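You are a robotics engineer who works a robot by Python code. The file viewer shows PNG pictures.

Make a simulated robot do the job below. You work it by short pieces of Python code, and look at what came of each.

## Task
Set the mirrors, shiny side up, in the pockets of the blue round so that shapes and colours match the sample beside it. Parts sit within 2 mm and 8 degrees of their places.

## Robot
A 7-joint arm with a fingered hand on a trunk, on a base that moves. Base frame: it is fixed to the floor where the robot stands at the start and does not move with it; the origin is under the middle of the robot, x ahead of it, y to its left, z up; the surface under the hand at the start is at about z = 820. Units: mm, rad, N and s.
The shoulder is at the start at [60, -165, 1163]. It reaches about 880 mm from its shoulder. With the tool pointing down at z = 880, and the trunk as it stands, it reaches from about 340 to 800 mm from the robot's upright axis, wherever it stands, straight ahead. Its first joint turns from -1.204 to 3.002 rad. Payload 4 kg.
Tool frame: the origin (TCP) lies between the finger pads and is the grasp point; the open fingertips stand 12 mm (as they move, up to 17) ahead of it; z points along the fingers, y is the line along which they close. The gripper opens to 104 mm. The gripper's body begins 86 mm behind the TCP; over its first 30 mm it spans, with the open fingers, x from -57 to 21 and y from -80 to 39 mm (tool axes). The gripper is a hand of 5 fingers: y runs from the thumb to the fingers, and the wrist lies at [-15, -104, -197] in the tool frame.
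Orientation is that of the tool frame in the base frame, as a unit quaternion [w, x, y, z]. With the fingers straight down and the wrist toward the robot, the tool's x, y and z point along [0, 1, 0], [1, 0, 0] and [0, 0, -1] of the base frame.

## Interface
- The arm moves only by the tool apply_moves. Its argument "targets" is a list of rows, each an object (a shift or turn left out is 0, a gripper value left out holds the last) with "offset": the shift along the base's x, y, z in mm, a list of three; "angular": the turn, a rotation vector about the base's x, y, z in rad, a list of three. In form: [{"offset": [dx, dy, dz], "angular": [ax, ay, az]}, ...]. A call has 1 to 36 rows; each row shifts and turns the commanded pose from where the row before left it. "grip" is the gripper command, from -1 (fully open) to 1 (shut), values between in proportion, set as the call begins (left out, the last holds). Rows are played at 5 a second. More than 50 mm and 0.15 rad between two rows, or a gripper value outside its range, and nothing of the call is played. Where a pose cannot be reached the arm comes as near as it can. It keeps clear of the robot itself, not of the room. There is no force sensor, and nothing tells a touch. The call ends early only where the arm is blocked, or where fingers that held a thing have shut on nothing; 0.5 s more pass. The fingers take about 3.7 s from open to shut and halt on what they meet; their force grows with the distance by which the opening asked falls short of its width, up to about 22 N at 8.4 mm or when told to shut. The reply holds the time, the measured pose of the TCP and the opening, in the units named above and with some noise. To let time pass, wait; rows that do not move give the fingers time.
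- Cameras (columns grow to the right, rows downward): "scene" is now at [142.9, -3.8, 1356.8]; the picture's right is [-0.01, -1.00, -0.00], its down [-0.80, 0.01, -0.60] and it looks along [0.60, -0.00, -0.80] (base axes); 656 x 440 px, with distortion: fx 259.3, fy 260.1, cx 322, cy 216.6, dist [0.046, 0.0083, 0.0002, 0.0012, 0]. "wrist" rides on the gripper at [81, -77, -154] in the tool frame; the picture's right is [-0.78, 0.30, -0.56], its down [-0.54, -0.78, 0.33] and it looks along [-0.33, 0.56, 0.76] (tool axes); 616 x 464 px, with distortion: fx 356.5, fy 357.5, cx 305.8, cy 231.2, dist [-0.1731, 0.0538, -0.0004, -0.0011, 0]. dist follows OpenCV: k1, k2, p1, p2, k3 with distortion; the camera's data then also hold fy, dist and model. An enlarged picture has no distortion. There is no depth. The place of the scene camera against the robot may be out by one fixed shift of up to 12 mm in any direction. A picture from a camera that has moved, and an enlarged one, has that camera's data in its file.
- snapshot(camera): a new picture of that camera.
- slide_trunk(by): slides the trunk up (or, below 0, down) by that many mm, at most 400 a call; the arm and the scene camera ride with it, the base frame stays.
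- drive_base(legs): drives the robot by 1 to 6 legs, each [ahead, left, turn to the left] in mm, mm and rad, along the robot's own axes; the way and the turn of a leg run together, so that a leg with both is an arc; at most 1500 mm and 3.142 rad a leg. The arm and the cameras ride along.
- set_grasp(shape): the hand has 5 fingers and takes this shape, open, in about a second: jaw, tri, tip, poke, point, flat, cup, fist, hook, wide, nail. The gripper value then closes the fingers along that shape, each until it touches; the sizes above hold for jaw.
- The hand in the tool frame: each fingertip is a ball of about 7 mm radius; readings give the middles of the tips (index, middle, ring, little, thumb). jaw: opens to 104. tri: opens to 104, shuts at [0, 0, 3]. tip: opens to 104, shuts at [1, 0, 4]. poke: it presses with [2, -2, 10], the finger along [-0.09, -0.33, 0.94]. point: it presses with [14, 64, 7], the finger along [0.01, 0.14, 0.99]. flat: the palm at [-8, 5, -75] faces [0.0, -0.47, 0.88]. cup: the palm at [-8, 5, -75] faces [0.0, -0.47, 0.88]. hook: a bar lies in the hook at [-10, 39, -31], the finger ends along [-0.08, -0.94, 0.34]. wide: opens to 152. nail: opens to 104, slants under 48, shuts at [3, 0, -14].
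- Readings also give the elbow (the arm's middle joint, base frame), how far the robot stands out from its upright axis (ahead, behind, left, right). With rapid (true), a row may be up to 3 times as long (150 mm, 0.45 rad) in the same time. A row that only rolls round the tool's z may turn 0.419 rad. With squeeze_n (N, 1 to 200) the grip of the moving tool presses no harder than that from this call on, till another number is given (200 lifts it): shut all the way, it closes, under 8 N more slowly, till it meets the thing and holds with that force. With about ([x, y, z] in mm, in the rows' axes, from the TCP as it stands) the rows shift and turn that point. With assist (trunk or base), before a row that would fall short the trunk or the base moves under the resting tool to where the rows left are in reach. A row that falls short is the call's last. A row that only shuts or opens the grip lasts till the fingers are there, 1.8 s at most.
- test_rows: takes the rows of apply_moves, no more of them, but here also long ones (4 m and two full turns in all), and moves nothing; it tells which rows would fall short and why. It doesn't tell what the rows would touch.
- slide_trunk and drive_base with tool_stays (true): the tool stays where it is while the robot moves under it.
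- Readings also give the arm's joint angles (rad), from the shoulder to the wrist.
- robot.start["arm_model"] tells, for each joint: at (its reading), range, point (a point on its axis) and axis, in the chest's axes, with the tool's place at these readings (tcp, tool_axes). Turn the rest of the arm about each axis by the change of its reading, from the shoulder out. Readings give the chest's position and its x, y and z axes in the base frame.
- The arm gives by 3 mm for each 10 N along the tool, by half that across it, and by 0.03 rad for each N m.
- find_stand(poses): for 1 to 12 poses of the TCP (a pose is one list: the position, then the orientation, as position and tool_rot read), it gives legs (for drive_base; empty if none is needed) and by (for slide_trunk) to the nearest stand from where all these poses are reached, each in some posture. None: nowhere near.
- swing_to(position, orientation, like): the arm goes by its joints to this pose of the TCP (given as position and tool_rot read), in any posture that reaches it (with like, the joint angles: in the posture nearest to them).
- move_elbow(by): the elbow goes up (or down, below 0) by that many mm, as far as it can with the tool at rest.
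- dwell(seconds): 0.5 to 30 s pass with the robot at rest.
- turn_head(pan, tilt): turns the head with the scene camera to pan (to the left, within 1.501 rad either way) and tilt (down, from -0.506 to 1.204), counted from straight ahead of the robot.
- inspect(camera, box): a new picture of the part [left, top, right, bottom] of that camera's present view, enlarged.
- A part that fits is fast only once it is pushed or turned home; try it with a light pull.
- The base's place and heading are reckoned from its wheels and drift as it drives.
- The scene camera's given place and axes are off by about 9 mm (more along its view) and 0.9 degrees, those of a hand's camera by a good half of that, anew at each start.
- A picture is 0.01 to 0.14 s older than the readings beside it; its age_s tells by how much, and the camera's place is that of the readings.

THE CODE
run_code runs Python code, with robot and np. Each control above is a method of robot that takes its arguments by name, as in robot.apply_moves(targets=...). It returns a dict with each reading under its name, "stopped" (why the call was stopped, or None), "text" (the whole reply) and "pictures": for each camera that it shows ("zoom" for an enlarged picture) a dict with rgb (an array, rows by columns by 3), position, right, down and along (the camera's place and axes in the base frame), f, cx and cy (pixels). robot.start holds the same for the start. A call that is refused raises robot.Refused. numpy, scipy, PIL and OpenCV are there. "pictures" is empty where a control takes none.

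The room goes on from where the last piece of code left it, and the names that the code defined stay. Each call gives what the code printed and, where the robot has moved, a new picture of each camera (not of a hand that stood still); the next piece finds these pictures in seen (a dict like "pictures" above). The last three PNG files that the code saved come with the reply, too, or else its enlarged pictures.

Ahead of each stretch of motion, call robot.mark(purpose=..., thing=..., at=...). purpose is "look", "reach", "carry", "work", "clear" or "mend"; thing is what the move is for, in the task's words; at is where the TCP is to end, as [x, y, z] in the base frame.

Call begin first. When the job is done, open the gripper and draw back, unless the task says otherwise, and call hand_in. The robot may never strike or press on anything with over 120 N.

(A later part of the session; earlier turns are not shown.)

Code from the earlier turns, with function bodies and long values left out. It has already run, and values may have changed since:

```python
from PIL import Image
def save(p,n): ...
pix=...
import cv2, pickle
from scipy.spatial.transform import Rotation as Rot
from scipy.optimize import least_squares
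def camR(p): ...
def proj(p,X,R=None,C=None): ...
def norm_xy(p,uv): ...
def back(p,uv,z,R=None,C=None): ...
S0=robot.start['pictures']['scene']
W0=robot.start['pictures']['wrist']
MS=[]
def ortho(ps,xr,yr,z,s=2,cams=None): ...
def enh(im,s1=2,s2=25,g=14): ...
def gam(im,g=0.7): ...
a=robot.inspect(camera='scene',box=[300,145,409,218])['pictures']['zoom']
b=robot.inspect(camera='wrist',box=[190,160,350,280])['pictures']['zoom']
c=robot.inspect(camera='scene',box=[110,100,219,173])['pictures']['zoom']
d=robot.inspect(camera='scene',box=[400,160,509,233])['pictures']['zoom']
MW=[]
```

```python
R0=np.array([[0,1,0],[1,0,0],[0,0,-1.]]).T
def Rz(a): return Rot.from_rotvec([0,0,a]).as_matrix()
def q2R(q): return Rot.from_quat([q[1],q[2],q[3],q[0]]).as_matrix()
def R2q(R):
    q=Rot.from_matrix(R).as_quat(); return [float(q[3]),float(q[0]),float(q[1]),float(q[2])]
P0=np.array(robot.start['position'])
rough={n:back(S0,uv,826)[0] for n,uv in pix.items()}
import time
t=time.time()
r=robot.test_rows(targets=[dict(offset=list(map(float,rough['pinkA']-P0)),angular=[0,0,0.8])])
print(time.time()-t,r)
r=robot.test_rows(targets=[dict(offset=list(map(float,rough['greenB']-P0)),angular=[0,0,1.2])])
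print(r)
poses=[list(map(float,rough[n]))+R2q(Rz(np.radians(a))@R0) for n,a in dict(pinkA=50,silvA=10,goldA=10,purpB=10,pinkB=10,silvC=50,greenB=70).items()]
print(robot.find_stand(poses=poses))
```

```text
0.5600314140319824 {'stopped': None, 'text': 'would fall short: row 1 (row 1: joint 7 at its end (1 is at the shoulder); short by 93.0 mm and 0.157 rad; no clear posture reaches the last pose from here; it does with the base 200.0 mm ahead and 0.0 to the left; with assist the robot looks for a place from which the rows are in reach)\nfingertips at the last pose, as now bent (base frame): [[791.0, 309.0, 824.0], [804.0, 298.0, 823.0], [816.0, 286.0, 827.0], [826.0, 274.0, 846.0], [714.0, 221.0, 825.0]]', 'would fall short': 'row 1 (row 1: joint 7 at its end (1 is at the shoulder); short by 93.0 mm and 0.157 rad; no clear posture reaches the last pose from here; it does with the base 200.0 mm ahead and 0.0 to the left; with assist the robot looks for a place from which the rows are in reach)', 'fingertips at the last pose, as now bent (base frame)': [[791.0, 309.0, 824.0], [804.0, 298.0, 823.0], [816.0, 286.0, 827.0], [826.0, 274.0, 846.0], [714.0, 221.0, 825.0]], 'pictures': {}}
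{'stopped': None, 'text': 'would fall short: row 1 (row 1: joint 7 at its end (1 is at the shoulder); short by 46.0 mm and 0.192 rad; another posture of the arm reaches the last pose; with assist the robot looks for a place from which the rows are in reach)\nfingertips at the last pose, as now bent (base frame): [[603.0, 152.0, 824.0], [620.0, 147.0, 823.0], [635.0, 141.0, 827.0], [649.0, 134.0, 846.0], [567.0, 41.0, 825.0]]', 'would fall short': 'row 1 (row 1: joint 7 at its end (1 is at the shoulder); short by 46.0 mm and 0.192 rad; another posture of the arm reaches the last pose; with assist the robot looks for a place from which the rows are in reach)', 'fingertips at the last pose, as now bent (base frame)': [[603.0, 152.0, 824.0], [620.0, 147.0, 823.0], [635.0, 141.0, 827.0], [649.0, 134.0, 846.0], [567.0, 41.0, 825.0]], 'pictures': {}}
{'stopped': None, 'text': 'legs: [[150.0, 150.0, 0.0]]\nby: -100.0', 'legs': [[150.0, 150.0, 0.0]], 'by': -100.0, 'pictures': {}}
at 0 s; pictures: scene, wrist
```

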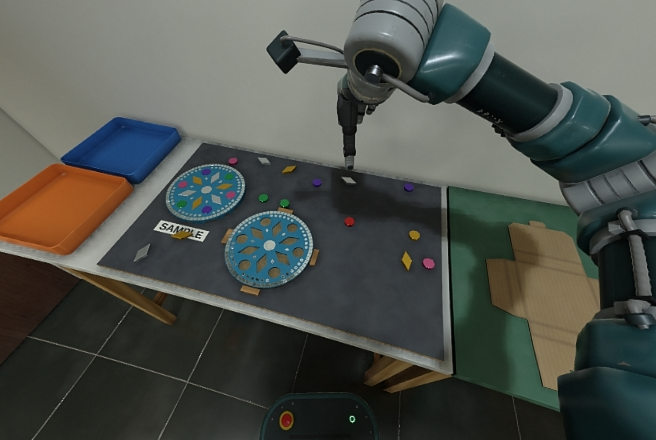

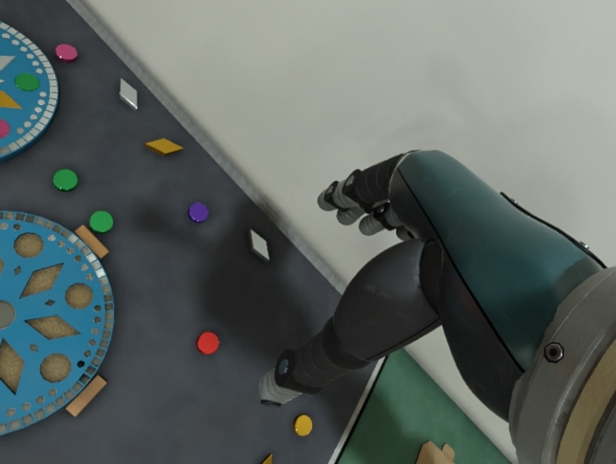

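```python
AM=robot.start['arm_model']
qa=np.array(AM['at']); rng=np.array(AM['range']); AP=np.array(AM['point']); AX=np.array(AM['axis']); AX/=np.linalg.norm(AX,axis=1)[:,None]
TA=np.array(AM['tool_axes']).T; U,_,Vt=np.linalg.svd(TA); TA=U@Vt
def rodr(a,t):
    K=np.array([[0,-a[2],a[1]],[a[2],0,-a[0]],[-a[1],a[0],0]]); return np.eye(3)+np.sin(t)*K+(1-np.cos(t))*K@K
def fk(q):
    R=np.eye(3); t=np.zeros(3); pts=[];axs=[]
    for i in range(7):
        pts.append(R@AP[i]+t); axs.append(R@AX[i])
        Ri=rodr(AX[i],q[i]-qa[i]); t=R@(AP[i]-Ri@AP[i])+t; R=R@Ri
    return R@np.array(AM['tcp'])+t, R@TA, np.array(pts), np.array(axs)
def ik(P,R,q,it=30):
    q=q.copy()
    for _ in range(it):
        p,Rq,pts,axs=fk(q); e=np.r_[(P-p)/300,Rot.from_matrix(R@Rq.T).as_rotvec()]
        if np.abs(e).max()<1e-4: break
        J=np.vstack([np.cross(axs,p-pts).T/300,axs.T])
        dq=J.T@np.linalg.solve(J@J.T+1e-3*np.eye(6),e); q+=dq*min(1,0.2/np.abs(dq).max())
    return q,np.abs(e).max(),pts
def track(q,P,R,n=12):
    p,Rq,_,_=fk(q); rv=Rot.from_matrix(R@Rq.T).as_rotvec()
    for s in np.linspace(0,1,n)[1:]:
        q,e,pts=ik(p+(P-p)*s,Rot.from_rotvec(rv*s).as_matrix()@Rq,q)
    return q,e,pts
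tg=dict(rough); tg['round']=np.array([460,118,830.]); tg['rnear']=np.array([390,100,830.])
for chest,h in [((80,200,1163),0),((60,250,1163),-0.27)]:
  print(chest,h)
  for n in ['pinkA','silvC','purpB','pinkB','greenB','round','rnear']:
    for a in (-30,0,35,70):
        q,e,pts=track(qa,Rz(-h)@(tg[n]-chest),Rz(np.radians(a)-h)@R0)
        print(n,a,q.round(2),'%.3f'%e,'elb',pts[3].round(),'wr',pts[5].round(), 'LIM' if ((q<rng[:,0])|(q>rng[:,1])).any() else '')
```

```text
(80, 200, 1163) 0
pinkA -30 [ 1.23  0.01 -1.42  0.98 -2.58  1.46 -1.6 ] 0.000 elb [ 379. -148. -110.] wr [ 579.  101. -140.] 
pinkA 0 [ 1.2   0.18 -1.39  1.16 -2.5   1.18 -2.05] 0.000 elb [ 374. -204. -117.] wr [ 572.   47. -140.] 
pinkA 35 [ 1.19  0.26 -1.33  1.12 -2.12  0.9  -2.87] 0.000 elb [ 368. -232. -119.] wr [ 600.  -11. -140.] 
pinkA 70 [ 1.2   0.15 -1.19  0.78 -1.6   1.03 -3.94] 0.000 elb [ 376. -197. -115.] wr [ 655.  -42. -140.] LIM
silvC -30 [ 1.07 -0.23 -1.63  1.65 -2.55  2.1  -0.91] 0.000 elb [ 343.  -67. -158.] wr [ 266.  244. -140.] LIM
silvC 0 [ 1.11 -0.08 -1.68  1.85 -2.65  1.84 -1.31] 0.000 elb [ 359. -115. -150.] wr [ 260.  190. -140.] 
silvC 35 [ 1.11  0.11 -1.64  1.97 -2.65  1.43 -1.87] 0.000 elb [ 361. -179. -151.] wr [ 287.  132. -140.] 
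silvC 70 [ 1.11  0.22 -1.56  1.91 -2.34  1.05 -2.62] 0.000 elb [ 358. -219. -149.] wr [ 343.  101. -140.] 
purpB -30 [ 0.96  1.26 -1.22  1.56 -2.32  0.95 -2.08] 0.000 elb [ 162. -480.  -63.] wr [ 465. -410. -140.] 
purpB 0 [ 0.94  1.3  -1.19  1.45 -1.83  0.68 -2.94] 0.000 elb [ 149. -485.  -58.] wr [ 459. -464. -140.] 
purpB 35 [ 0.91  1.19 -1.06  1.14 -1.23  0.93 -4.06] 0.000 elb [ 176. -472.  -77.] wr [ 486. -522. -140.] LIM
purpB 70 [ 1.08  0.94 -1.02  0.66 -1.2   1.46 -4.79] 0.000 elb [ 250. -427.  -91.] wr [ 541. -553. -140.] LIM
pinkB -30 [ 0.83  1.88 -1.52  2.22 -2.68  0.71 -1.58] 0.000 elb [  -4. -493.   58.] wr [ 233. -405. -140.] 
pinkB 0 [ 0.75  1.93 -1.48  2.08 -2.21  0.24 -2.45] 0.000 elb [ -10. -488.   75.] wr [ 226. -459. -140.] 
pinkB 35 [ 1.04  1.86 -1.64  1.85 -0.85  0.55 -4.32] 0.000 elb [ -11. -494.   39.] wr [ 254. -517. -140.] LIM
pinkB 70 [ 0.92  1.71 -1.45  1.63 -0.74  1.01 -4.87] 0.000 elb [  35. -502.   21.] wr [ 309. -548. -140.] LIM
greenB -30 [ 1.06  0.7  -1.41  1.99 -2.63  1.7  -1.4 ] 0.000 elb [ 297. -366. -130.] wr [ 411.  -66. -140.] 
greenB 0 [ 1.02  0.86 -1.37  2.05 -2.6   1.3  -1.88] 0.000 elb [ 261. -407. -120.] wr [ 405. -121. -140.] 
greenB 35 [ 1.    0.96 -1.31  1.96 -2.22  0.9  -2.68] 0.000 elb [ 237. -430. -108.] wr [ 432. -178. -140.] 
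greenB 70 [ 1.    0.91 -1.23  1.74 -1.6   0.93 -3.7 ] 0.000 elb [ 248. -420. -113.] wr [ 488. -209. -140.] LIM
round -30 [ 0.98  0.69 -1.53  2.36 -2.7   1.98 -1.12] 0.000 elb [ 287. -363. -150.] wr [ 282.  -43. -136.] 
round 0 [ 0.94  0.9  -1.5   2.44 -2.78  1.56 -1.62] 0.000 elb [ 243. -416. -131.] wr [ 276.  -97. -136.] 
round 35 [ 0.9   1.09 -1.39  2.39 -2.54  1.02 -2.32] 0.000 elb [ 196. -455. -105.] wr [ 303. -154. -136.] 
round 70 [ 0.93  1.11 -1.33  2.21 -1.88  0.83 -3.32] 0.000 elb [ 196. -458.  -95.] wr [ 358. -185. -136.] LIM
rnear -30 [ 0.91  0.73 -1.63  2.55 -2.8   2.1  -1.  ] 0.000 elb [ 267. -375. -162.] wr [ 212.  -61. -136.] LIM
rnear 0 [ 0.85  0.99 -1.6   2.63 -2.95  1.64 -1.54] 0.000 elb [ 210. -436. -133.] wr [ 206. -115. -136.] LIM
rnear 35 [ 0.79  1.24 -1.44  2.58 -2.72  1.01 -2.22] 0.000 elb [ 150. -478.  -88.] wr [ 233. -172. -136.] LIM
rnear 70 [ 0.85  1.28 -1.36  2.42 -2.01  0.76 -3.24] 0.000 elb [ 146. -483.  -72.] wr [ 288. -203. -136.] LIM
(60, 250, 1163) -0.27
pinkA -30 [ 1.26 -0.33 -1.45  0.59 -2.55  1.24 -1.82] 0.000 elb [357. -32. -94.] wr [ 563.  209. -140.] 
pinkA 0 [ 1.23 -0.14 -1.42  0.82 -2.41  1.01 -2.3 ] 0.000 elb [ 373.  -95. -106.] wr [ 572.  155. -140.] 
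pinkA 35 [ 1.23 -0.11 -1.31  0.7  -1.93  0.85 -3.27] 0.000 elb [ 375. -105. -107.] wr [ 613.  107. -140.] LIM
pinkA 70 [ 1.29 -0.31 -1.12  0.17 -1.54  1.1  -4.36] 0.072 elb [358. -15. -60.] wr [ 651.   86. -142.] LIM
silvC -30 [ 1.08 -0.32 -1.7   1.65 -2.58  2.   -1.04] 0.000 elb [ 336.  -37. -150.] wr [ 224.  263. -140.] 
silvC 0 [ 1.12 -0.17 -1.72  1.83 -2.66  1.72 -1.46] 0.000 elb [ 355.  -87. -146.] wr [ 232.  209. -140.] 
silvC 35 [ 1.11  0.01 -1.66  1.91 -2.59  1.3  -2.06] 0.000 elb [ 362. -147. -151.] wr [ 274.  161. -140.] 
silvC 70 [ 1.12  0.09 -1.59  1.81 -2.18  0.99 -2.87] 0.000 elb [ 364. -173. -146.] wr [ 336.  146. -140.] 
purpB -30 [ 1.11  0.81 -1.21  1.17 -2.27  0.95 -2.41] 0.000 elb [ 283. -396. -102.] wr [ 590. -314. -140.] 
purpB 0 [ 1.1   0.81 -1.14  1.02 -1.78  0.83 -3.3 ] 0.000 elb [ 281. -397. -103.] wr [ 598. -368. -140.] LIM
purpB 35 [ 1.2   0.6  -1.01  0.47 -1.4   1.18 -4.37] 0.000 elb [ 332. -339.  -94.] wr [ 640. -416. -140.] LIM
purpB 70 [ 1.37  0.37 -1.05 -0.03 -1.42  1.56 -5.11] 0.129 elb [ 362. -297.  -68.] wr [ 656. -411. -126.] LIM
pinkB -30 [ 0.86  1.49 -1.28  1.97 -2.4   0.81 -2.04] 0.000 elb [  95. -500.  -24.] wr [ 365. -371. -140.] 
pinkB 0 [ 0.85  1.52 -1.27  1.83 -1.78  0.54 -3.04] 0.000 elb [  87. -501.  -17.] wr [ 373. -425. -140.] LIM
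pinkB 35 [ 0.83  1.43 -1.15  1.57 -1.09  0.83 -4.18] 0.000 elb [ 112. -496.  -38.] wr [ 415. -473. -140.] LIM
pinkB 70 [ 0.88  1.23 -1.06  1.3  -1.08  1.35 -4.75] 0.000 elb [ 163. -477.  -74.] wr [ 477. -488. -140.] LIM
greenB -30 [ 1.12  0.47 -1.44  1.78 -2.62  1.56 -1.6 ] 0.000 elb [ 339. -299. -133.] wr [ 447.    3. -140.] 
greenB 0 [ 1.09  0.6  -1.39  1.82 -2.51  1.19 -2.12] 0.000 elb [ 316. -340. -131.] wr [ 455.  -51. -140.] 
greenB 35 [ 1.09  0.66 -1.33  1.7  -2.04  0.91 -3.  ] 0.000 elb [ 307. -357. -125.] wr [ 497.  -99. -140.] 
greenB 70 [ 1.08  0.57 -1.24  1.44 -1.53  1.09 -3.95] 0.000 elb [ 322. -331. -131.] wr [ 559. -114. -140.] LIM
round -30 [ 1.04  0.57 -1.53  2.22 -2.7   1.81 -1.36] 0.000 elb [ 315. -329. -147.] wr [ 316.   -9. -136.] 
round 0 [ 1.    0.75 -1.47  2.27 -2.68  1.39 -1.88] 0.000 elb [ 279. -380. -138.] wr [ 324.  -63. -136.] 
round 35 [ 0.99  0.87 -1.38  2.18 -2.3   0.97 -2.66] 0.000 elb [ 254. -411. -123.] wr [ 366. -111. -136.] 
round 70 [ 1.01  0.84 -1.32  1.98 -1.69  0.97 -3.63] 0.000 elb [ 265. -402. -123.] wr [ 428. -126. -136.] LIM
rnear -30 [ 0.98  0.69 -1.59  2.44 -2.78  1.88 -1.29] 0.000 elb [ 286. -363. -152.] wr [ 253.  -45. -136.] 
rnear 0 [ 0.92  0.91 -1.51  2.48 -2.79  1.42 -1.83] 0.000 elb [ 237. -419. -134.] wr [ 261.  -99. -136.] 
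rnear 35 [ 0.9   1.06 -1.39  2.38 -2.4   0.94 -2.61] 0.000 elb [ 203. -450. -109.] wr [ 303. -147. -136.] 
rnear 70 [ 0.94  1.03 -1.33  2.2  -1.73  0.91 -3.59] 0.000 elb [ 215. -444. -107.] wr [ 365. -162. -136.] LIM
at 0 s; pictures: none, as the robot has not moved
```

```python
robot.mark(purpose='reach',thing='mirror',at=[520,-55,1083])
r=robot.set_grasp(shape='nail'); print(r['text']); ST=r
a=robot.inspect(camera='wrist',box=[230,130,470,430])['pictures']['zoom']; Image.fromarray(gam(a['rgb'])).save('a.png')
a=robot.inspect(camera='scene',box=[290,70,420,180])['pictures']['zoom']; Image.fromarray(gam(a['rgb'])).save('b.png')
```

```text
time_s: 0.9
position: [519.7, -54.7, 1082.4]
tool_rot: [-0.001, 0.707, 0.707, -0.001]
width: 103.3
shape: nail
fingertips: [[0.8, 58.9, 2.7], [-8.4, -3.8, -42.4], [-25.0, -7.9, -50.0], [-36.2, -9.9, -55.3], [0.1, -58.6, 2.0]]
joint angles: [1.503, 0.635, -1.107, 2.025, -2.084, 1.796, -1.946]
elbow: [342.9, -354.1, 1151.6]
trunk travel left (down, up): [-658.0, 252.0]
robot x, y, heading: [3.4, -0.2, -0.002]
stands out: [586.0, 240.0, 240.0, 430.0]
chest position: [3.3, -2.0, 1163.0]
chest axes: [[1.0, 0.0, -0.0026], [0.0, 1.0, 0.0022], [0.0026, -0.0022, 1.0]]
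head pan, tilt: [-0.01, 0.922]
at 1 s; pictures: scene, wrist, a.png, b.png
```

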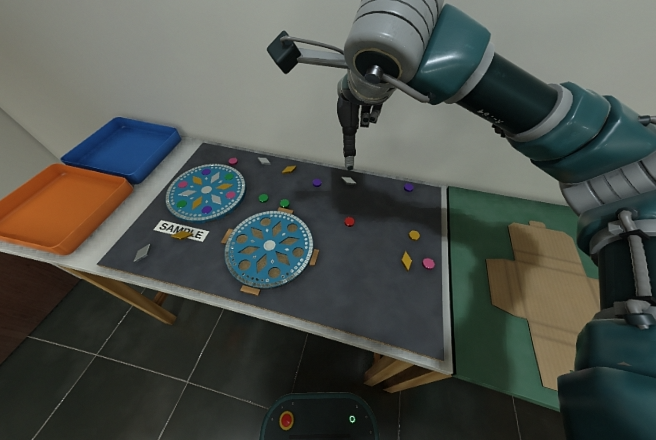

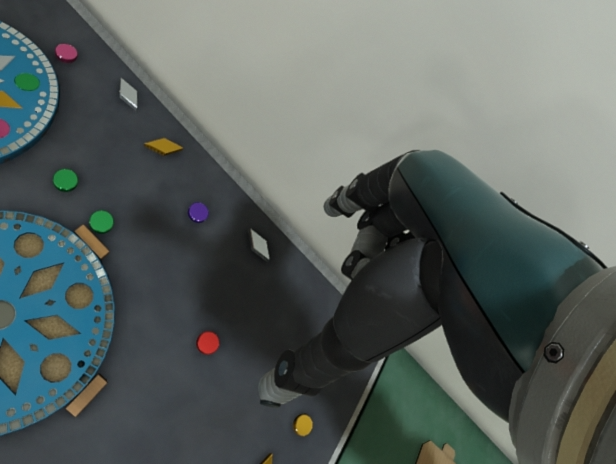

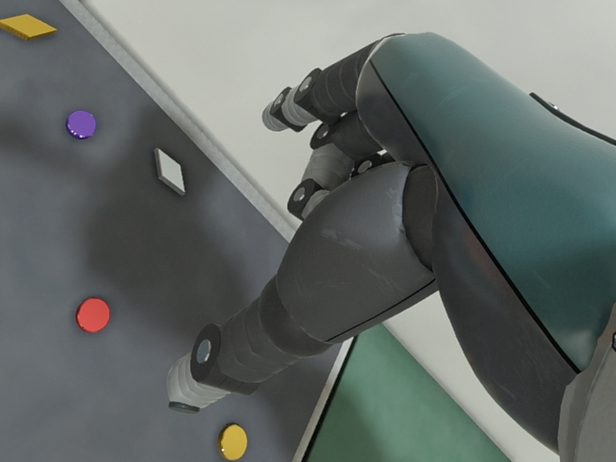

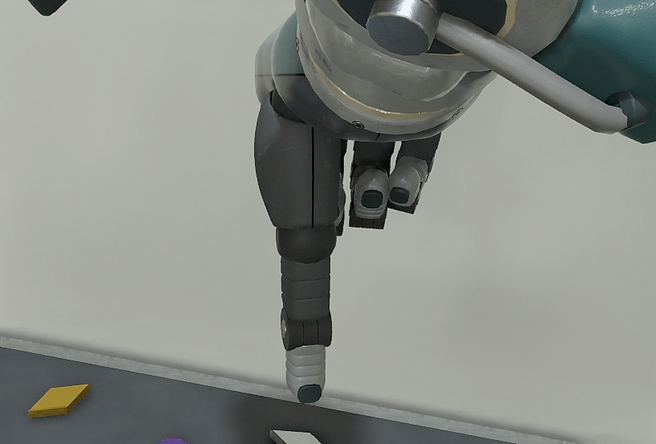

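```python
def zoom(cam,uv,w):
    W,H=(656,440) if cam=='scene' else (616,464)
    h=w*H/W
    l=float(np.clip(uv[0]-w/2,0,W-w)); t=float(np.clip(uv[1]-h/2,0,H-h))
    return robot.inspect(camera=cam,box=[int(round(l)),int(round(t)),int(round(l+w)),int(round(t+h))])['pictures']['zoom']
def sheet(ims,name,cols=3,g=0.75):
    ims=[i['rgb'] if isinstance(i,dict) else i for i in ims]
    H=max(i.shape[0] for i in ims); W=max(i.shape[1] for i in ims); cols=min(cols,len(ims)); rows=-(-len(ims)//cols)
    out=np.zeros((rows*H,cols*W,3),np.uint8)
    for k,i in enumerate(ims): out[k//cols*H:k//cols*H+i.shape[0],k%cols*W:k%cols*W+i.shape[1]]=i
    Image.fromarray(gam(out,g)).save(name)
zs=[zoom('wrist',(60,290),90),zoom('wrist',(90,235),90),zoom('wrist',(275,385),70),zoom('scene',(280,260),50),zoom('scene',(215,207),50),zoom('scene',(349,160),30)]
sheet(zs,'a.png')
```

```text
at 1 s; pictures: a.png
```

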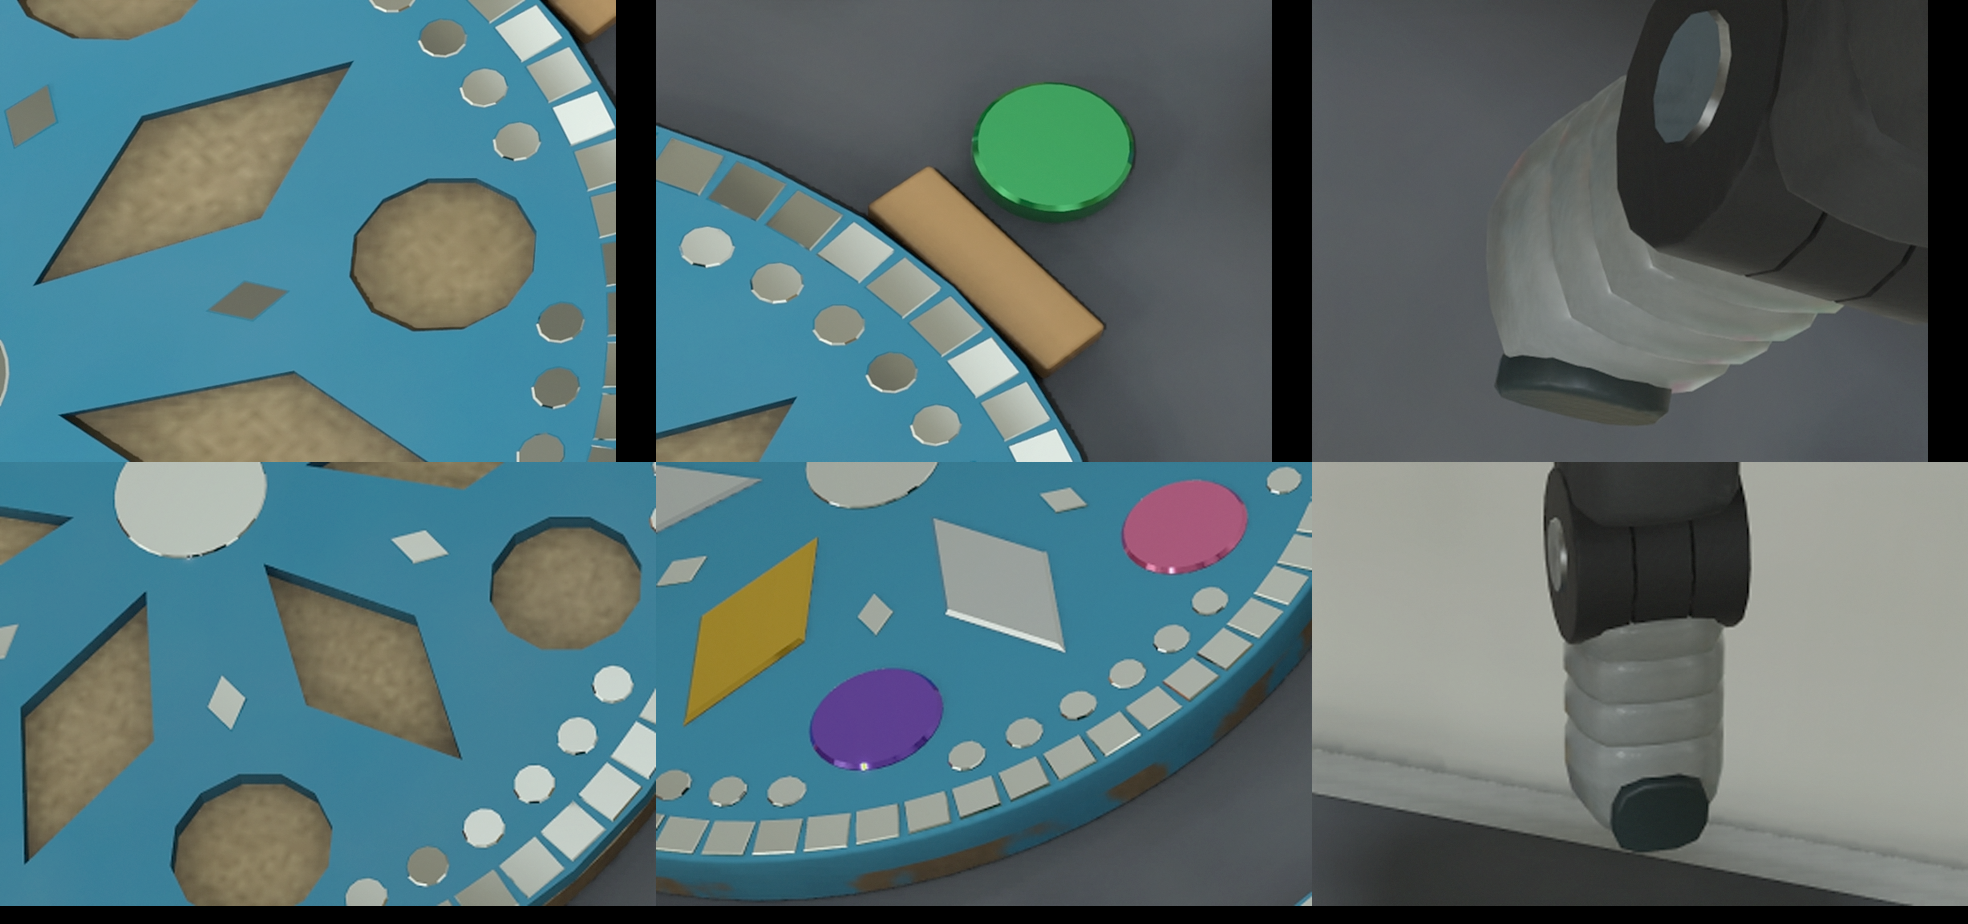

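```python
from scipy.spatial import ConvexHull
from scipy.ndimage import map_coordinates, gaussian_filter1d
# ---- parameters (dict of arrays)
PAR=dict(scene=np.zeros(6),wrist=np.zeros(6),zm=np.array([820.]),
  disc=np.array([12.5,8.,1.,1.]), dia=np.array([24.5,11.2,8.,1.,1.]),
  round=np.array([459.7,118.3,np.radians(-15.3),10.]), rg=np.array([47.7,26.,12.,71.5,13.2,4.,0.]))
def o2w(u,v): return np.array([800-v/2,520-u/2])
init=dict(pinkA=(515.5,84),purpA=(1026,268),purpB=(1537,313),greenA=(737,381),greenB=(854,421),red=(1192,545),yellow=(1498,630),pinkB=(1527,780))
for n,uv in init.items(): PAR[n]=np.r_[o2w(*uv),0.]
for n,(a,b) in dict(silvA=((658,53),(743,105)),goldA=((904,130),(822,185)),silvB=((1164,229),(1250,280)),goldB=((1438,716),(1429,814)),goldC=((325,621),(425,611)),silvC=((248,661),(213,753))).items():
    a=o2w(*a);b=o2w(*b); PAR[n]=np.r_[(a+b)/2,np.arctan2(a[1]-b[1],a[0]-b[0])]
isdia=lambda n: n[:4] in('silv','gold')
def body(n,P):
    if isdia(n):
        a,b,H,bw,bh=P['dia']; s=1-bw/(a*b/np.hypot(a,b)); ring=np.array([[a,0],[0,b],[-a,0],[0,-b]])
    else:
        R,H,bw,bh=P['disc']; s=1-bw/R; t=np.arange(48)*np.pi/24; ring=R*np.c_[np.cos(t),np.sin(t)]
    k=len(ring)
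    return np.vstack([np.c_[ring,np.zeros(k)],np.c_[ring,np.full(k,H-bh)],np.c_[ring*s,np.full(k,H)]])
def pocket(k,P=None):
    P=P or PAR
    cx,cy,th,h=P['round']; a=th+k*np.pi/6; r=P['rg'][0] if k%2==0 else P['rg'][3]
    return np.array([cx+r*np.cos(a),cy+r*np.sin(a),P['zm'][0]+h]),a
def verts(n,P):
    if n[0] in 'PF' :
        k=int(n[1:]); c,a=pocket(k,P); _,A,B,_,ap,dep,ph=P['rg']
        if k%2==0: ring=np.array([[A,0,0],[0,B,0],[-A,0,0],[0,-B,0]])
        else:
            t=np.arange(12)*np.pi/6+ph; ring=ap/np.cos(np.pi/12)*np.c_[np.cos(t),np.sin(t),0*t]
        return ring@Rz(a).T+c-[0,0,dep if n[0]=='F' else 0]
    x,y,a=P[n][:3]
    return body(n,P)@Rz(a).T+[x,y,P['zm'][0]]
def campose(V,P=None):
    P=P or PAR
    R,C=V['R'],V['C']; d=P[V['cam']]
    C=C+R@d[:3]; R=R@Rot.from_rotvec(d[3:]/1000).as_matrix()
    if V['id'] in P:
        e=P[V['id']]; C=C+e[:3]; R=Rot.from_rotvec(e[3:]/1000).as_matrix()@R
    if V.get('stand') in P:
        e=P[V['stand']]; Q=Rz(e[2]/1000); C=Q@C+[e[0],e[1],0]; R=Q@R
    return R,C
VIEWS={}
def mkview(id,cam,pics,**kw):
    V=dict(id=id,cam=cam,pics=pics,R=camR(pics[0]),C=np.array(pics[0]['position'],float),**kw); VIEWS[id]=V; return V
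def nrm(X,R,C):
    q=(X-C)@R; return q[:,:2]/q[:,2:]
def detect(V,X,kind,wmm=1.5,shift=(0,0),RC=None,step=3.,thr=0.3):
    """edge points for vertices X. kind: 'hull','rim','floor'. returns i,j,obs(normalised)"""
    R,C=RC or campose(V); x=nrm(X,R,C)+shift; dep=((X-C)@R)[:,2].mean()
    if dep<=0: return None
    f=V['pics'][0]['f']
    if kind=='hull': h=ConvexHull(x).vertices
    else: h=np.arange(len(X))
    cen=x.mean(0); I=[];J=[];S=[];N=[]
    for i,j in zip(h,np.roll(h,-1)):
        d=x[j]-x[i]; L=np.linalg.norm(d); nn=np.array([d[1],-d[0]])/L
        if nn@(x[i]-cen)<0: nn=-nn
        if kind=='floor':
            up=nrm(X[[i]]+[0,0,4],R,C)[0]+shift-x[i]
            if up@nn*f<6: continue
        m=max(1,int(L*f/step)); ts=(np.arange(m)+.5)/m
        if m>4: ts=0.1+0.8*ts
        for t in ts: I.append(i);J.append(j);S.append(x[i]+t*d);N.append(nn)
    if not I: return None
    I,J,S,N=map(np.array,(I,J,S,N))
    marg=[]
    for p in V['pics']:
        uv=S*p['f']+[p['cx'],p['cy']]; H,W=p['rgb'].shape[:2]
        marg.append(np.minimum(np.minimum(uv[:,0],W-1-uv[:,0]),np.minimum(uv[:,1],H-1-uv[:,1]))-wmm*p['f']/dep-4)
    marg=np.array(marg); b=marg.argmax(0); ok=marg.max(0)>0; O=np.zeros_like(S)
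    for k in set(b[ok]):
        p=V['pics'][k]; sel=np.where(ok&(b==k))[0]; w=max(3,wmm*p['f']/dep); s=np.arange(w+2,-w-2,-0.25)
        uv=S[sel]*p['f']+[p['cx'],p['cy']]; T=N[sel][:,::-1]*[1,-1]
        im=p.setdefault('fl',p['rgb'].astype(np.float32))
        prof=0
        for tt in(-1,0,1):
            g=uv[:,None]+s[None,:,None]*N[sel][:,None]+tt*T[:,None]
            prof=prof+cv2.remap(im,g[...,0].astype(np.float32),g[...,1].astype(np.float32),cv2.INTER_CUBIC)/3
        G=gaussian_filter1d(prof,3.2,axis=1,order=1)*4
        if kind=='rim': g=-G[...,2]
        elif kind=='floor': g=G[...,0]-G[...,2]*0.7
        else: g=np.linalg.norm(G,axis=2)
        for a,q in enumerate(sel):
            y=g[a]; pk=np.where((y[8:-8]>y[7:-9])&(y[8:-8]>=y[9:-7]))[0]+8
            pk=[u for u in pk if y[u]>max(3.0,(thr if kind=='hull' else 0.6)*y[8:-8].max())]
            if not pk: ok[q]=False; continue
            u=pk[0]
            if kind=='rim':
                c=prof[a,max(0,u-12)]
                if not(c[2]>1.5*c[0] and c[2]>25): ok[q]=False; continue
            du=0.5*(y[u-1]-y[u+1])/(y[u-1]-2*y[u]+y[u+1]); O[q]=S[q]+N[q]*(s[u]-0.25*du)/p['f']
    if ok.sum()<8: return None
    return I[ok],J[ok],O[ok]
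def lres(x,ob):
    I,J,O=ob; d=x[J]-x[I]; d=d/np.linalg.norm(d,axis=1)[:,None]; e=O-x[I]
    return e[:,0]*d[:,1]-e[:,1]*d[:,0]
kindof=lambda n:{'P':'rim','F':'floor'}.get(n[0],'hull')
OBS={}
def observe(V,n,ws=(4,2,1),shift=(0,0),X=None,store=True):
    X=verts(n,PAR) if X is None else X; R,C=campose(V); x=nrm(X,R,C); sh=np.array(shift,float); f=V['pics'][0]['f']
    if store: OBS.pop((V['id'],n),None)
    for w in ws:
        ob=detect(V,X,kindof(n),w,sh)
        if ob is None: return None
        if n[0]!='F': sh=least_squares(lambda s:lres(x+s/f,ob)*f,sh*f,loss='cauchy',f_scale=1+w/2).x/f
    e=lres(x+sh,ob)*f
    if store: OBS[(V['id'],n)]=ob
    return sh*f,len(e),np.median(np.abs(e))
def draw(V,n,X=None,ob=None,half=None,size=400,RC=None):
    X=verts(n,PAR) if X is None else X; R,C=RC or campose(V); x=nrm(X,R,C); c=x.mean(0)
    p=min(V['pics'],key=lambda p:np.abs((c*p['f']+[p['cx'],p['cy']])/p['rgb'].shape[1::-1]-0.5).max())
    uv=x*p['f']+[p['cx'],p['cy']]; c=uv.mean(0); half=half or np.abs(uv-c).max()*1.3; s=size/2/half
    im=cv2.warpAffine(p['rgb'],np.array([[s,0,size/2-s*c[0]],[0,s,size/2-s*c[1]]]),(size,size),flags=cv2.INTER_CUBIC)
    T=lambda u:np.round(((u-c)*s+size/2)*16).astype(np.int32)
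    cv2.polylines(im,[T(uv[ConvexHull(uv).vertices])],True,(255,255,0),1,cv2.LINE_AA,4)
    ob=ob if ob is not None else OBS.get((V['id'],n))
    if ob is not None:
        for o in T(ob[2]*p['f']+[p['cx'],p['cy']]): cv2.circle(im,tuple(map(int,o)),20,(255,0,0),-1,cv2.LINE_AA,4)
    return im
vs=mkview('s0','scene',MS,stand='st0'); vw=mkview('w0','wrist',MW,stand='st0')
PAR['round'][3]=6.; 
for n in pix: # bring initial positions from the 826 plane to the top plane
    c=np.r_[PAR[n][:2],826.]; PAR[n][:2]=(vs['C']+(c-vs['C'])*(827-vs['C'][2])/(826-vs['C'][2]))[:2]
names=list(pix)+['P%d'%k for k in range(12)]
for n in names: print(n,observe(vs,n,(2,1.5)))
sheet([draw(vs,n) for n in names[:18]],'a.png',5)
```

```text
pinkA (array([-0.564, -0.381]), 56, np.float64(0.36161227294669795))
silvA (array([0.097, 0.008]), 64, np.float64(0.4796848166172608))
goldA (array([-2.747,  0.702]), 72, np.float64(0.9393220693051942))
purpA (array([-0.074, -0.063]), 56, np.float64(0.1873546543474453))
silvB (array([-0.748, -0.539]), 76, np.float64(0.34421190957594106))
purpB (array([ 0.39 , -0.815]), 56, np.float64(0.2957664897339256))
greenA (array([-1.235,  0.229]), 54, np.float64(0.24055813192673295))
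greenB (array([-0.66, -0.23]), 52, np.float64(0.31524830378374424))
red (array([-0.629, -0.811]), 54, np.float64(0.31303819472248606))
yellow (array([-0.67 , -0.536]), 53, np.float64(0.7104527212633097))
goldB (array([-0.454,  0.263]), 94, np.float64(0.227960349430248))
pinkB (array([-0.683,  0.154]), 53, np.float64(0.9834207252195403))
goldC (array([-0.716, -2.551]), 96, np.float64(1.0056350527156575))
silvC (array([-1.079, -0.196]), 105, np.float64(0.670565681108773))
P0 (array([-0.539, -0.942]), 83, np.float64(0.7861159586550802))
P1 (array([-0.287, -0.927]), 56, np.float64(0.2167857799363337))
P2 (array([-0.74 , -1.646]), 82, np.float64(0.8431048141059391))
P3 (array([ 0.379, -1.655]), 61, np.float64(0.23625792645727492))
P4 (array([-0.659, -1.185]), 100, np.float64(0.7033998171263538))
P5 (array([ 0.478, -1.72 ]), 66, np.float64(0.20160563251673264))
P6 (array([-0.501, -0.335]), 98, np.float64(0.7993401636439396))
P7 (array([-0.732, -0.765]), 70, np.float64(0.13248172108184067))
P8 (array([-0.395,  0.386]), 93, np.float64(0.8438918410780294))
P9 (array([-1.725,  0.513]), 64, np.float64(0.11884847304032967))
P10 (array([-0.531,  0.062]), 94, np.float64(0.6307216158824311))
P11 (array([-1.24 ,  0.304]), 56, np.float64(0.17750029024730896))
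at 1 s; pictures: a.png
```

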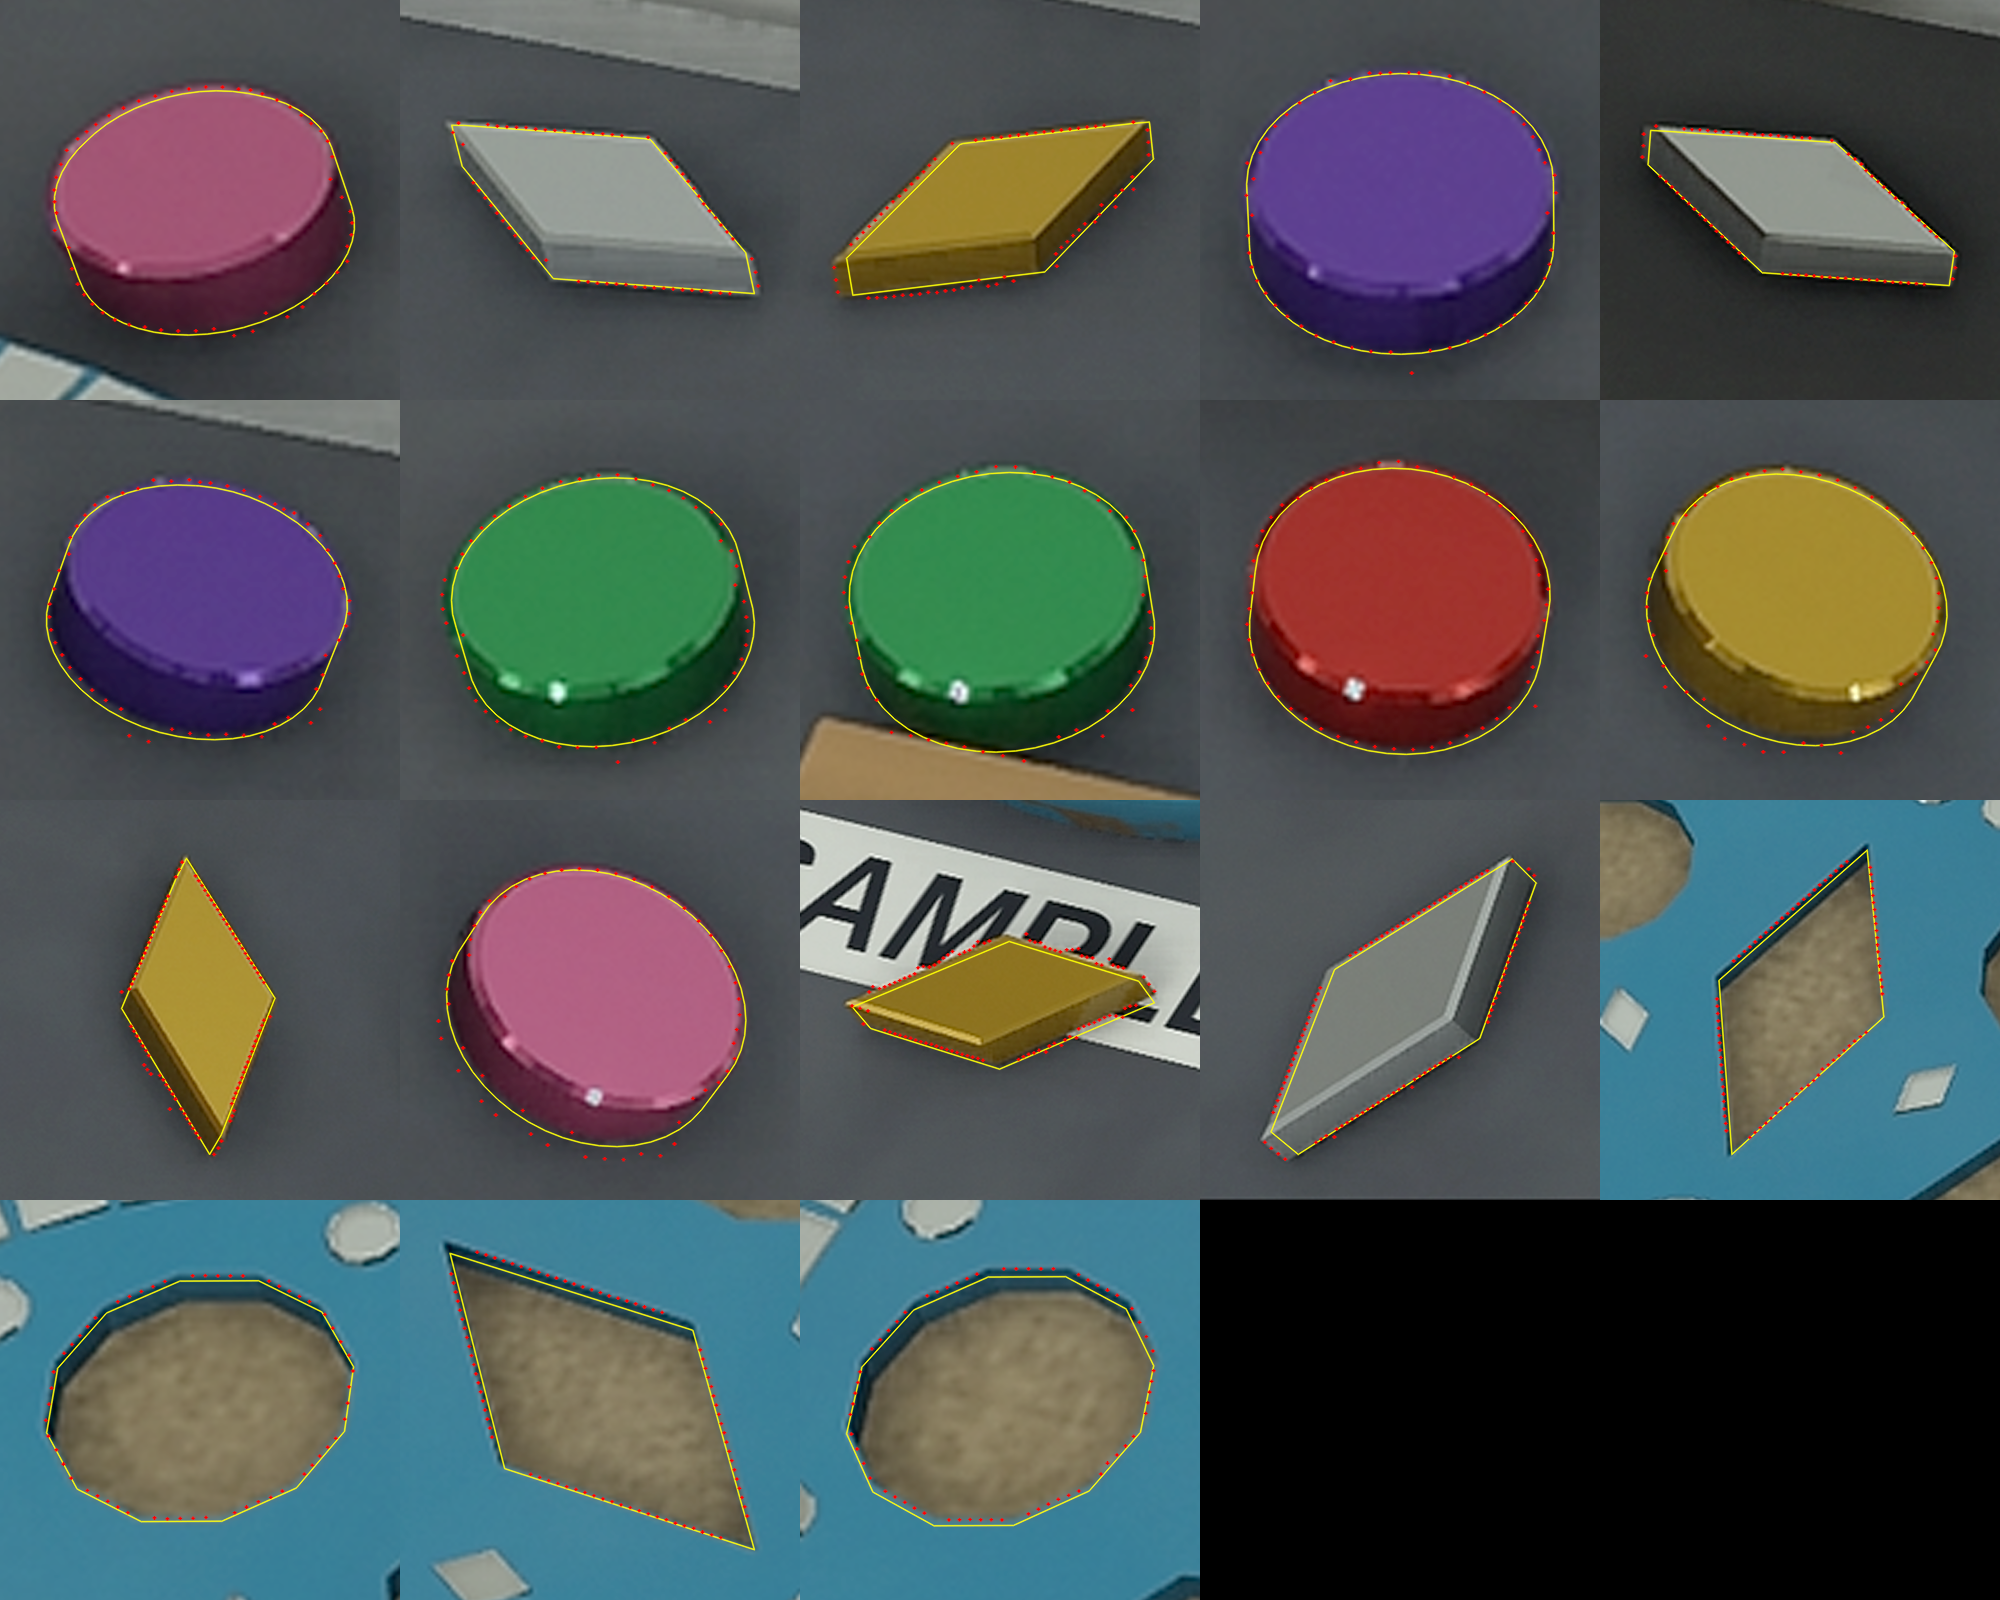

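```python
from scipy.sparse import lil_matrix
PRI=dict(scene=np.r_[[8.]*3,[10.]*3],wrist=np.r_[[3.]*3,[5.5]*3])
PRI0={}
EXTRA=[]  # (fn(P)->res, deps)
def deps(vid,n):
    V=VIEWS[vid]; d=[V['cam'],vid,V.get('stand'),'zm']
    return d+(['round','rg'] if n[0] in 'PF' else [n,'dia' if isdia(n) else 'disc'])
def bundle(free,keys=None,it=8,verbose=True,sig=0.4):
    keys=list(OBS) if keys is None else keys
    free=[k for k in free if k in PAR]; idx={}; m=0
    for k in free: idx[k]=np.arange(m,m+len(PAR[k])); m+=len(PAR[k])
    def mk(key):
        V=VIEWS[key[0]]; ob=OBS[key]; f=min(V['pics'][0]['f'],2200)
        return lambda P: lres(nrm(verts(key[1],P),*campose(V,P)),ob)*f
    blocks=[(mk(k),deps(*k),k) for k in keys]+[(f,d,None) for f,d in EXTRA]
    for _ in range(it):
        H=np.eye(m)*1e-6; g=np.zeros(m); med={}
        for fn,dp,key in blocks:
            dp=[k for k in dp if k in idx]
            if not dp: continue
            r=fn(PAR); cols=[];J=[]
            for k in dp:
                for i in range(len(PAR[k])):
                    if k in pix and i==2 and not isdia(k): continue
                    Q=dict(PAR); Q[k]=PAR[k].copy(); Q[k][i]+=1e-4; J.append((fn(Q)-r)/1e-4); cols.append(idx[k][i])
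            J=np.array(J).T
            if key:
                s=sig*(1 if key[1][0]=='P' else 1.7)
                w=1/(1+(r/(1.5*s))**2)/s**2*min(1,12/len(r)); med[key]=np.median(np.abs(r))
            else: w=np.ones(len(r))
            H[np.ix_(cols,cols)]+=J.T@(J*w[:,None]); g[cols]+=J.T@(w*r)
        for k in free:
            if k in PRI: H[idx[k],idx[k]]+=1/PRI[k]**2; g[idx[k]]+=(PAR[k]-PRI0.get(k,0))/PRI[k]**2
        d=-np.linalg.solve(H,g)
        for k in free: PAR[k]=PAR[k]+d[idx[k]]
    sd=np.sqrt(np.diag(np.linalg.inv(H)))
    if verbose:
        for k in free: print(k,PAR[k],'+-',np.minimum(sd[idx[k]],99).round(2))
        print('worst',sorted([(round(float(v),2),k) for k,v in med.items()])[-5:])
PAR['wrist'][:3]=vw['R'].T@np.array([-2,9,0.])
for n in names: observe(vw,n,(4,3,2,1.5))
PRI['disc']=np.array([9,9,.1,.1]);PRI0['disc']=np.array([12.5,8,1,1.]);PRI['dia']=np.array([9,9,9,.1,.1]);PRI0['dia']=np.array([25,11,8,1,1.])
FREE=['scene','wrist','zm','round','rg','disc','dia']+list(pix)
bundle(FREE,sig=3,verbose=False); bundle(FREE,verbose=False)
vs['pics']=MS
allnames=names+['F%d'%k for k in range(12)]
for V in(vs,vw):
    for n in allnames: observe(V,n,(1.0,))
bundle(FREE,verbose=False)
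for V in(vs,vw):
    for n in allnames: observe(V,n,(0.7,))
bundle(FREE)
```

```text
scene [  2.639 -10.706  -5.295 -10.293   9.098  -3.991] +- [3.18 4.54 7.08 0.79 2.9  3.82]
wrist [-1.352  0.879  0.598 -1.522 -3.278  0.449] +- [2.81 2.88 2.93 2.75 1.9  3.65]
zm [827.022] +- [11.53]
round [457.327 108.978  -0.271   9.873] +- [3.19 3.64 0.   0.34]
rg [47.265 26.483 12.178 70.376 13.117  3.896 -0.   ] +- [1.24 0.7  0.32 1.85 0.35 0.18 0.01]
disc [12.494  8.031  0.922  1.074] +- [0.33 0.25 0.09 0.09]
dia [25.054 11.454  7.853  0.987  1.015] +- [0.67 0.32 0.28 0.09 0.09]
pinkA [751.39  250.358   0.   ] +- [ 9.63  6.84 99.  ]
silvA [754.591 158.948   1.029] +- [9.67 4.87 0.01]
goldA [716.735  79.707  -0.981] +- [8.71 3.53 0.01]
purpA [663.12   -1.979   0.   ] +- [ 7.38  3.15 99.  ]
silvB [670.732 -92.036   1.032] +- [7.59 4.33 0.01]
purpB [ 638.8   -251.707    0.   ] +- [ 6.92  7.85 99.  ]
greenA [606.43  142.163   0.   ] +- [ 6.05  4.34 99.  ]
greenB [587.404  83.966   0.   ] +- [ 5.59  3.37 99.  ]
red [527.106 -84.496   0.   ] +- [ 4.33  4.04 99.  ]
yellow [ 485.684 -238.298    0.   ] +- [ 3.76  7.45 99.  ]
goldB [ 417.778 -205.632   -0.087] +- [3.06 6.65 0.01]
pinkB [ 410.754 -252.915    0.   ] +- [ 3.13  7.8  99.  ]
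goldC [491.125 322.106   1.685] +- [3.91 8.4  0.01]
silvC [444.821 393.464  -0.379] +- [ 3.51 10.18  0.01]
worst [(0.51, ('w0', 'purpA')), (0.56, ('w0', 'pinkA')), (0.57, ('w0', 'purpB')), (0.65, ('s0', 'goldB')), (1.54, ('s0', 'purpB'))]
at 1 s; pictures: none, as the robot has not moved
```

```python
PLAN=[('purpA',0,1,10),('greenA',20,5,20),('greenB',55,11,20),('pinkA',35,3,20),('purpB',-20,7,10),('pinkB',-30,9,10),('silvC',43.6,0,49.8),('silvA',-6.3,4,39.2),('silvB',-6.2,8,-20.8),('goldB',-70.3,2,-20.8),('goldA',9.1,6,49.8),('goldC',31.2,10,39.2)]
poses=[]
for n,a,k,b in PLAN:
    poses.append((n,np.r_[PAR[n][:2],826],a)); poses.append(('P%d'%k,np.r_[pocket(k)[0][:2],834],b))
def best_margin(P,R):
    q,e,pts=track(qa,P,R,6)
    if e>1e-3: return -1,q,pts
    def sc(q,pts): return min((q-rng[:,0]).min(),(rng[:,1]-q).min(),(q[3]-0.3)*0.7)
    best=(sc(q,pts),q,pts)
    for sg in(1,-1):
        qq=q.copy()
        for i in range(6):
            p,Rq,pts,axs=fk(qq); J=np.vstack([np.cross(axs,p-pts).T/300,axs.T]); nv=np.linalg.svd(J)[2][-1]; nv*=np.sign(nv[0]-nv[2])
            qq,e,pts=ik(P,R,qq+sg*0.12*nv,4)
            if pts[3][2]<-190: break
            if sc(qq,pts)-0.01*i>best[0]: best=(sc(qq,pts)-0.01*i,qq,pts)
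    return best
res=[]
for x,y in [(40,120),(70,120),(60,170),(90,170),(70,220),(100,220),(100,270)]:
  for h in (0,0.15,0.3,0.45):
    ms=[best_margin(Rz(-h)@(P-[x,y,1163]),Rz(np.radians(a)-h)@R0)[0] for n,P,a in poses]
    o=np.argsort(ms)[:4]; print(x,y,h,[(poses[i][0],round(float(ms[i]),2)) for i in o])
```

```text
40 120 0 [('greenB', -0.12), ('pinkA', 0.01), ('P7', 0.04), ('P9', 0.12)]
40 120 0.15 [('greenB', -0.05), ('P7', -0.03), ('P9', 0.05), ('P8', 0.09)]
40 120 0.3 [('P7', -0.1), ('P9', -0.02), ('greenB', -0.01), ('P8', 0.03)]
40 120 0.45 [('P7', -0.16), ('P9', -0.07), ('P8', -0.04), ('P5', -0.04)]
70 120 0 [('P7', -0.03), ('greenB', 0.01), ('P9', 0.04), ('P8', 0.07)]
70 120 0.15 [('P7', -0.1), ('P9', -0.03), ('P8', 0.02), ('P6', 0.03)]
70 120 0.3 [('P7', -0.16), ('P9', -0.09), ('P8', -0.04), ('P6', -0.04)]
70 120 0.45 [('P7', -0.22), ('P9', -0.15), ('P8', -0.11), ('P5', -0.1)]
60 170 0 [('greenB', -0.23), ('P7', -0.06), ('P9', 0.05), ('P5', 0.05)]
60 170 0.15 [('greenB', -0.18), ('P7', -0.13), ('P5', -0.02), ('P8', -0.02)]
60 170 0.3 [('P7', -0.19), ('greenB', -0.15), ('P5', -0.09), ('P8', -0.08)]
60 170 0.45 [('P7', -0.26), ('P5', -0.15), ('P8', -0.14), ('P9', -0.14)]
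90 170 0 [('P7', -0.14), ('greenB', -0.12), ('P9', -0.03), ('P8', -0.02)]
90 170 0.15 [('P7', -0.19), ('P9', -0.09), ('P8', -0.09), ('P5', -0.09)]
90 170 0.3 [('P7', -0.27), ('P8', -0.15), ('P5', -0.15), ('P9', -0.14)]
90 170 0.45 [('P7', -0.4), ('P9', -0.27), ('P5', -0.21), ('P8', -0.21)]
70 220 0 [('greenB', -0.38), ('P7', -0.11), ('P5', -0.02), ('P8', -0.01)]
70 220 0.15 [('greenB', -0.35), ('P7', -0.16), ('P5', -0.09), ('P8', -0.08)]
70 220 0.3 [('greenB', -0.34), ('P7', -0.25), ('P5', -0.15), ('P8', -0.14)]
70 220 0.45 [('P7', -0.42), ('greenB', -0.37), ('P5', -0.2), ('P8', -0.19)]
100 220 0 [('greenB', -0.31), ('P7', -0.18), ('P5', -0.1), ('P8', -0.09)]
100 220 0.15 [('greenB', -0.28), ('P7', -0.25), ('P5', -0.16), ('P8', -0.15)]
100 220 0.3 [('P7', -0.4), ('greenB', -0.26), ('P5', -0.21), ('P8', -0.21)]
100 220 0.45 [('P7', -0.59), ('P5', -0.33), ('P9', -0.31), ('greenB', -0.26)]
100 270 0 [('greenB', -0.51), ('P7', -0.16), ('P5', -0.12), ('P0', -0.12)]
100 270 0.15 [('greenB', -0.51), ('P7', -0.28), ('P5', -0.17), ('P8', -0.16)]
100 270 0.3 [('greenB', -0.55), ('P7', -0.46), ('P5', -0.27), ('P8', -0.2)]
100 270 0.45 [('greenB', -0.67), ('P7', -0.62), ('P5', -0.46), ('P8', -0.28)]
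at 1 s; pictures: none, as the robot has not moved
```

```python
def feas(P,a,stand=None):
    p0=np.array(ST['position']); Rc=q2R(ST['tool_rot']); h=0
    P=np.array(P,float)
    if stand is not None:
        x,y,h,dz=stand; P=Rz(-h)@(P-[x,y,dz])
    rv=Rot.from_matrix(Rz(np.radians(a)-h)@R0@Rc.T).as_rotvec()
    r=robot.test_rows(targets=[dict(offset=list(map(float,P+[0,0,40]-p0)),angular=list(map(float,rv))),dict(offset=[0,0,-40])])
    return 'would fall short: row' not in r['text'], r['text']
print(feas([663,-2,826],0))
t=time.time()
angs=list(range(-75,76,15))
for stand in (None,(90,120,0.1,0)):
    print(stand,angs)
    for n,P,_ in poses:
        if time.time()-t>100: break
        print('%7s'%n,''.join('  # ' if feas(P,a,stand)[0] else '  . ' for a in angs))
print(time.time()-t)
```

```text
(True, 'every row is in reach\nfingertips at the last pose, as now bent (base frame): [[719.0, 1.0, 825.0], [657.0, -9.0, 869.0], [653.0, -25.0, 877.0], [651.0, -36.0, 882.0], [602.0, 0.0, 825.0]]')
None [-75, -60, -45, -30, -15, 0, 15, 30, 45, 60, 75]
  purpA   #   #   #   #   #   #   #   #   .   .   . 
     P1   #   #   #   #   #   #   #   #   #   #   . 
 greenA   .   #   #   #   #   #   #   #   #   .   . 
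     P5   #   #   #   #   #   #   #   #   #   #   # 
 greenB   #   #   #   #   #   #   #   #   #   .   . 
    P11   #   #   #   #   #   #   #   #   #   #   . 
  pinkA   .   .   .   .   .   .   .   .   .   .   . 
     P3   #   #   #   #   #   #   #   #   #   #   # 
  purpB   #   #   #   #   #   #   #   .   .   .   . 
     P7   #   #   #   #   #   #   #   #   #   #   # 
  pinkB   #   #   #   #   #   #   #   #   .   .   . 
     P9   #   #   #   #   #   #   #   #   #   #   # 
  silvC   .   .   .   .   .   .   .   .   .   #   # 
     P0   #   #   #   #   #   #   #   #   #   #   . 
  silvA   .   .   .   .   .   .   .   .   .   .   . 
     P4   #   #   #   #   #   #   #   #   #   #   # 
  silvB   #   #   #   #   #   #   #   #   .   .   . 
     P8   #   #   #   #   #   #   #   #   #   #   # 
  goldB   #   #   #   #   #   #   #   #   #   .   . 
     P2   #   #   #   #   #   #   #   #   #   #   . 
  goldA   .   .   #   #   #   #   #   #   .   .   . 
     P6   #   #   #   #   #   #   #   #   #   #   # 
  goldC   .   .   .   .   .   .   #   #   #   #   . 
    P10   #   #   #   #   #   #   #   #   #   #   . 
(90, 120, 0.1, 0) [-75, -60, -45, -30, -15, 0, 15, 30, 45, 60, 75]
  purpA   #   #   #   #   #   #   #   #   #   .   . 
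     P1   #   #   #   #   #   #   #   #   #   #   # 
 greenA   #   #   #   #   #   #   #   #   #   #   . 
     P5   #   #   #   #   #   #   .   .   .   #   # 
 greenB   #   #   #   #   #   #   #   #   #   #   . 
    P11   #   #   #   #   #   #   #   #   #   #   . 
  pinkA   .   #   #   #   #   #   #   #   #   .   . 
     P3   #   #   #   #   #   #   #   #   #   #   # 
  purpB   #   #   #   #   #   #   #   .   .   .   . 
     P7   #   #   #   .   .   .   .   .   .   .   . 
  pinkB   .   .   .   .   .   .   #   #   .   .   . 
     P9   #   #   #   .   .   .   .   .   .   #   . 
101.02768993377686
at 1 s; pictures: scene, wrist
```

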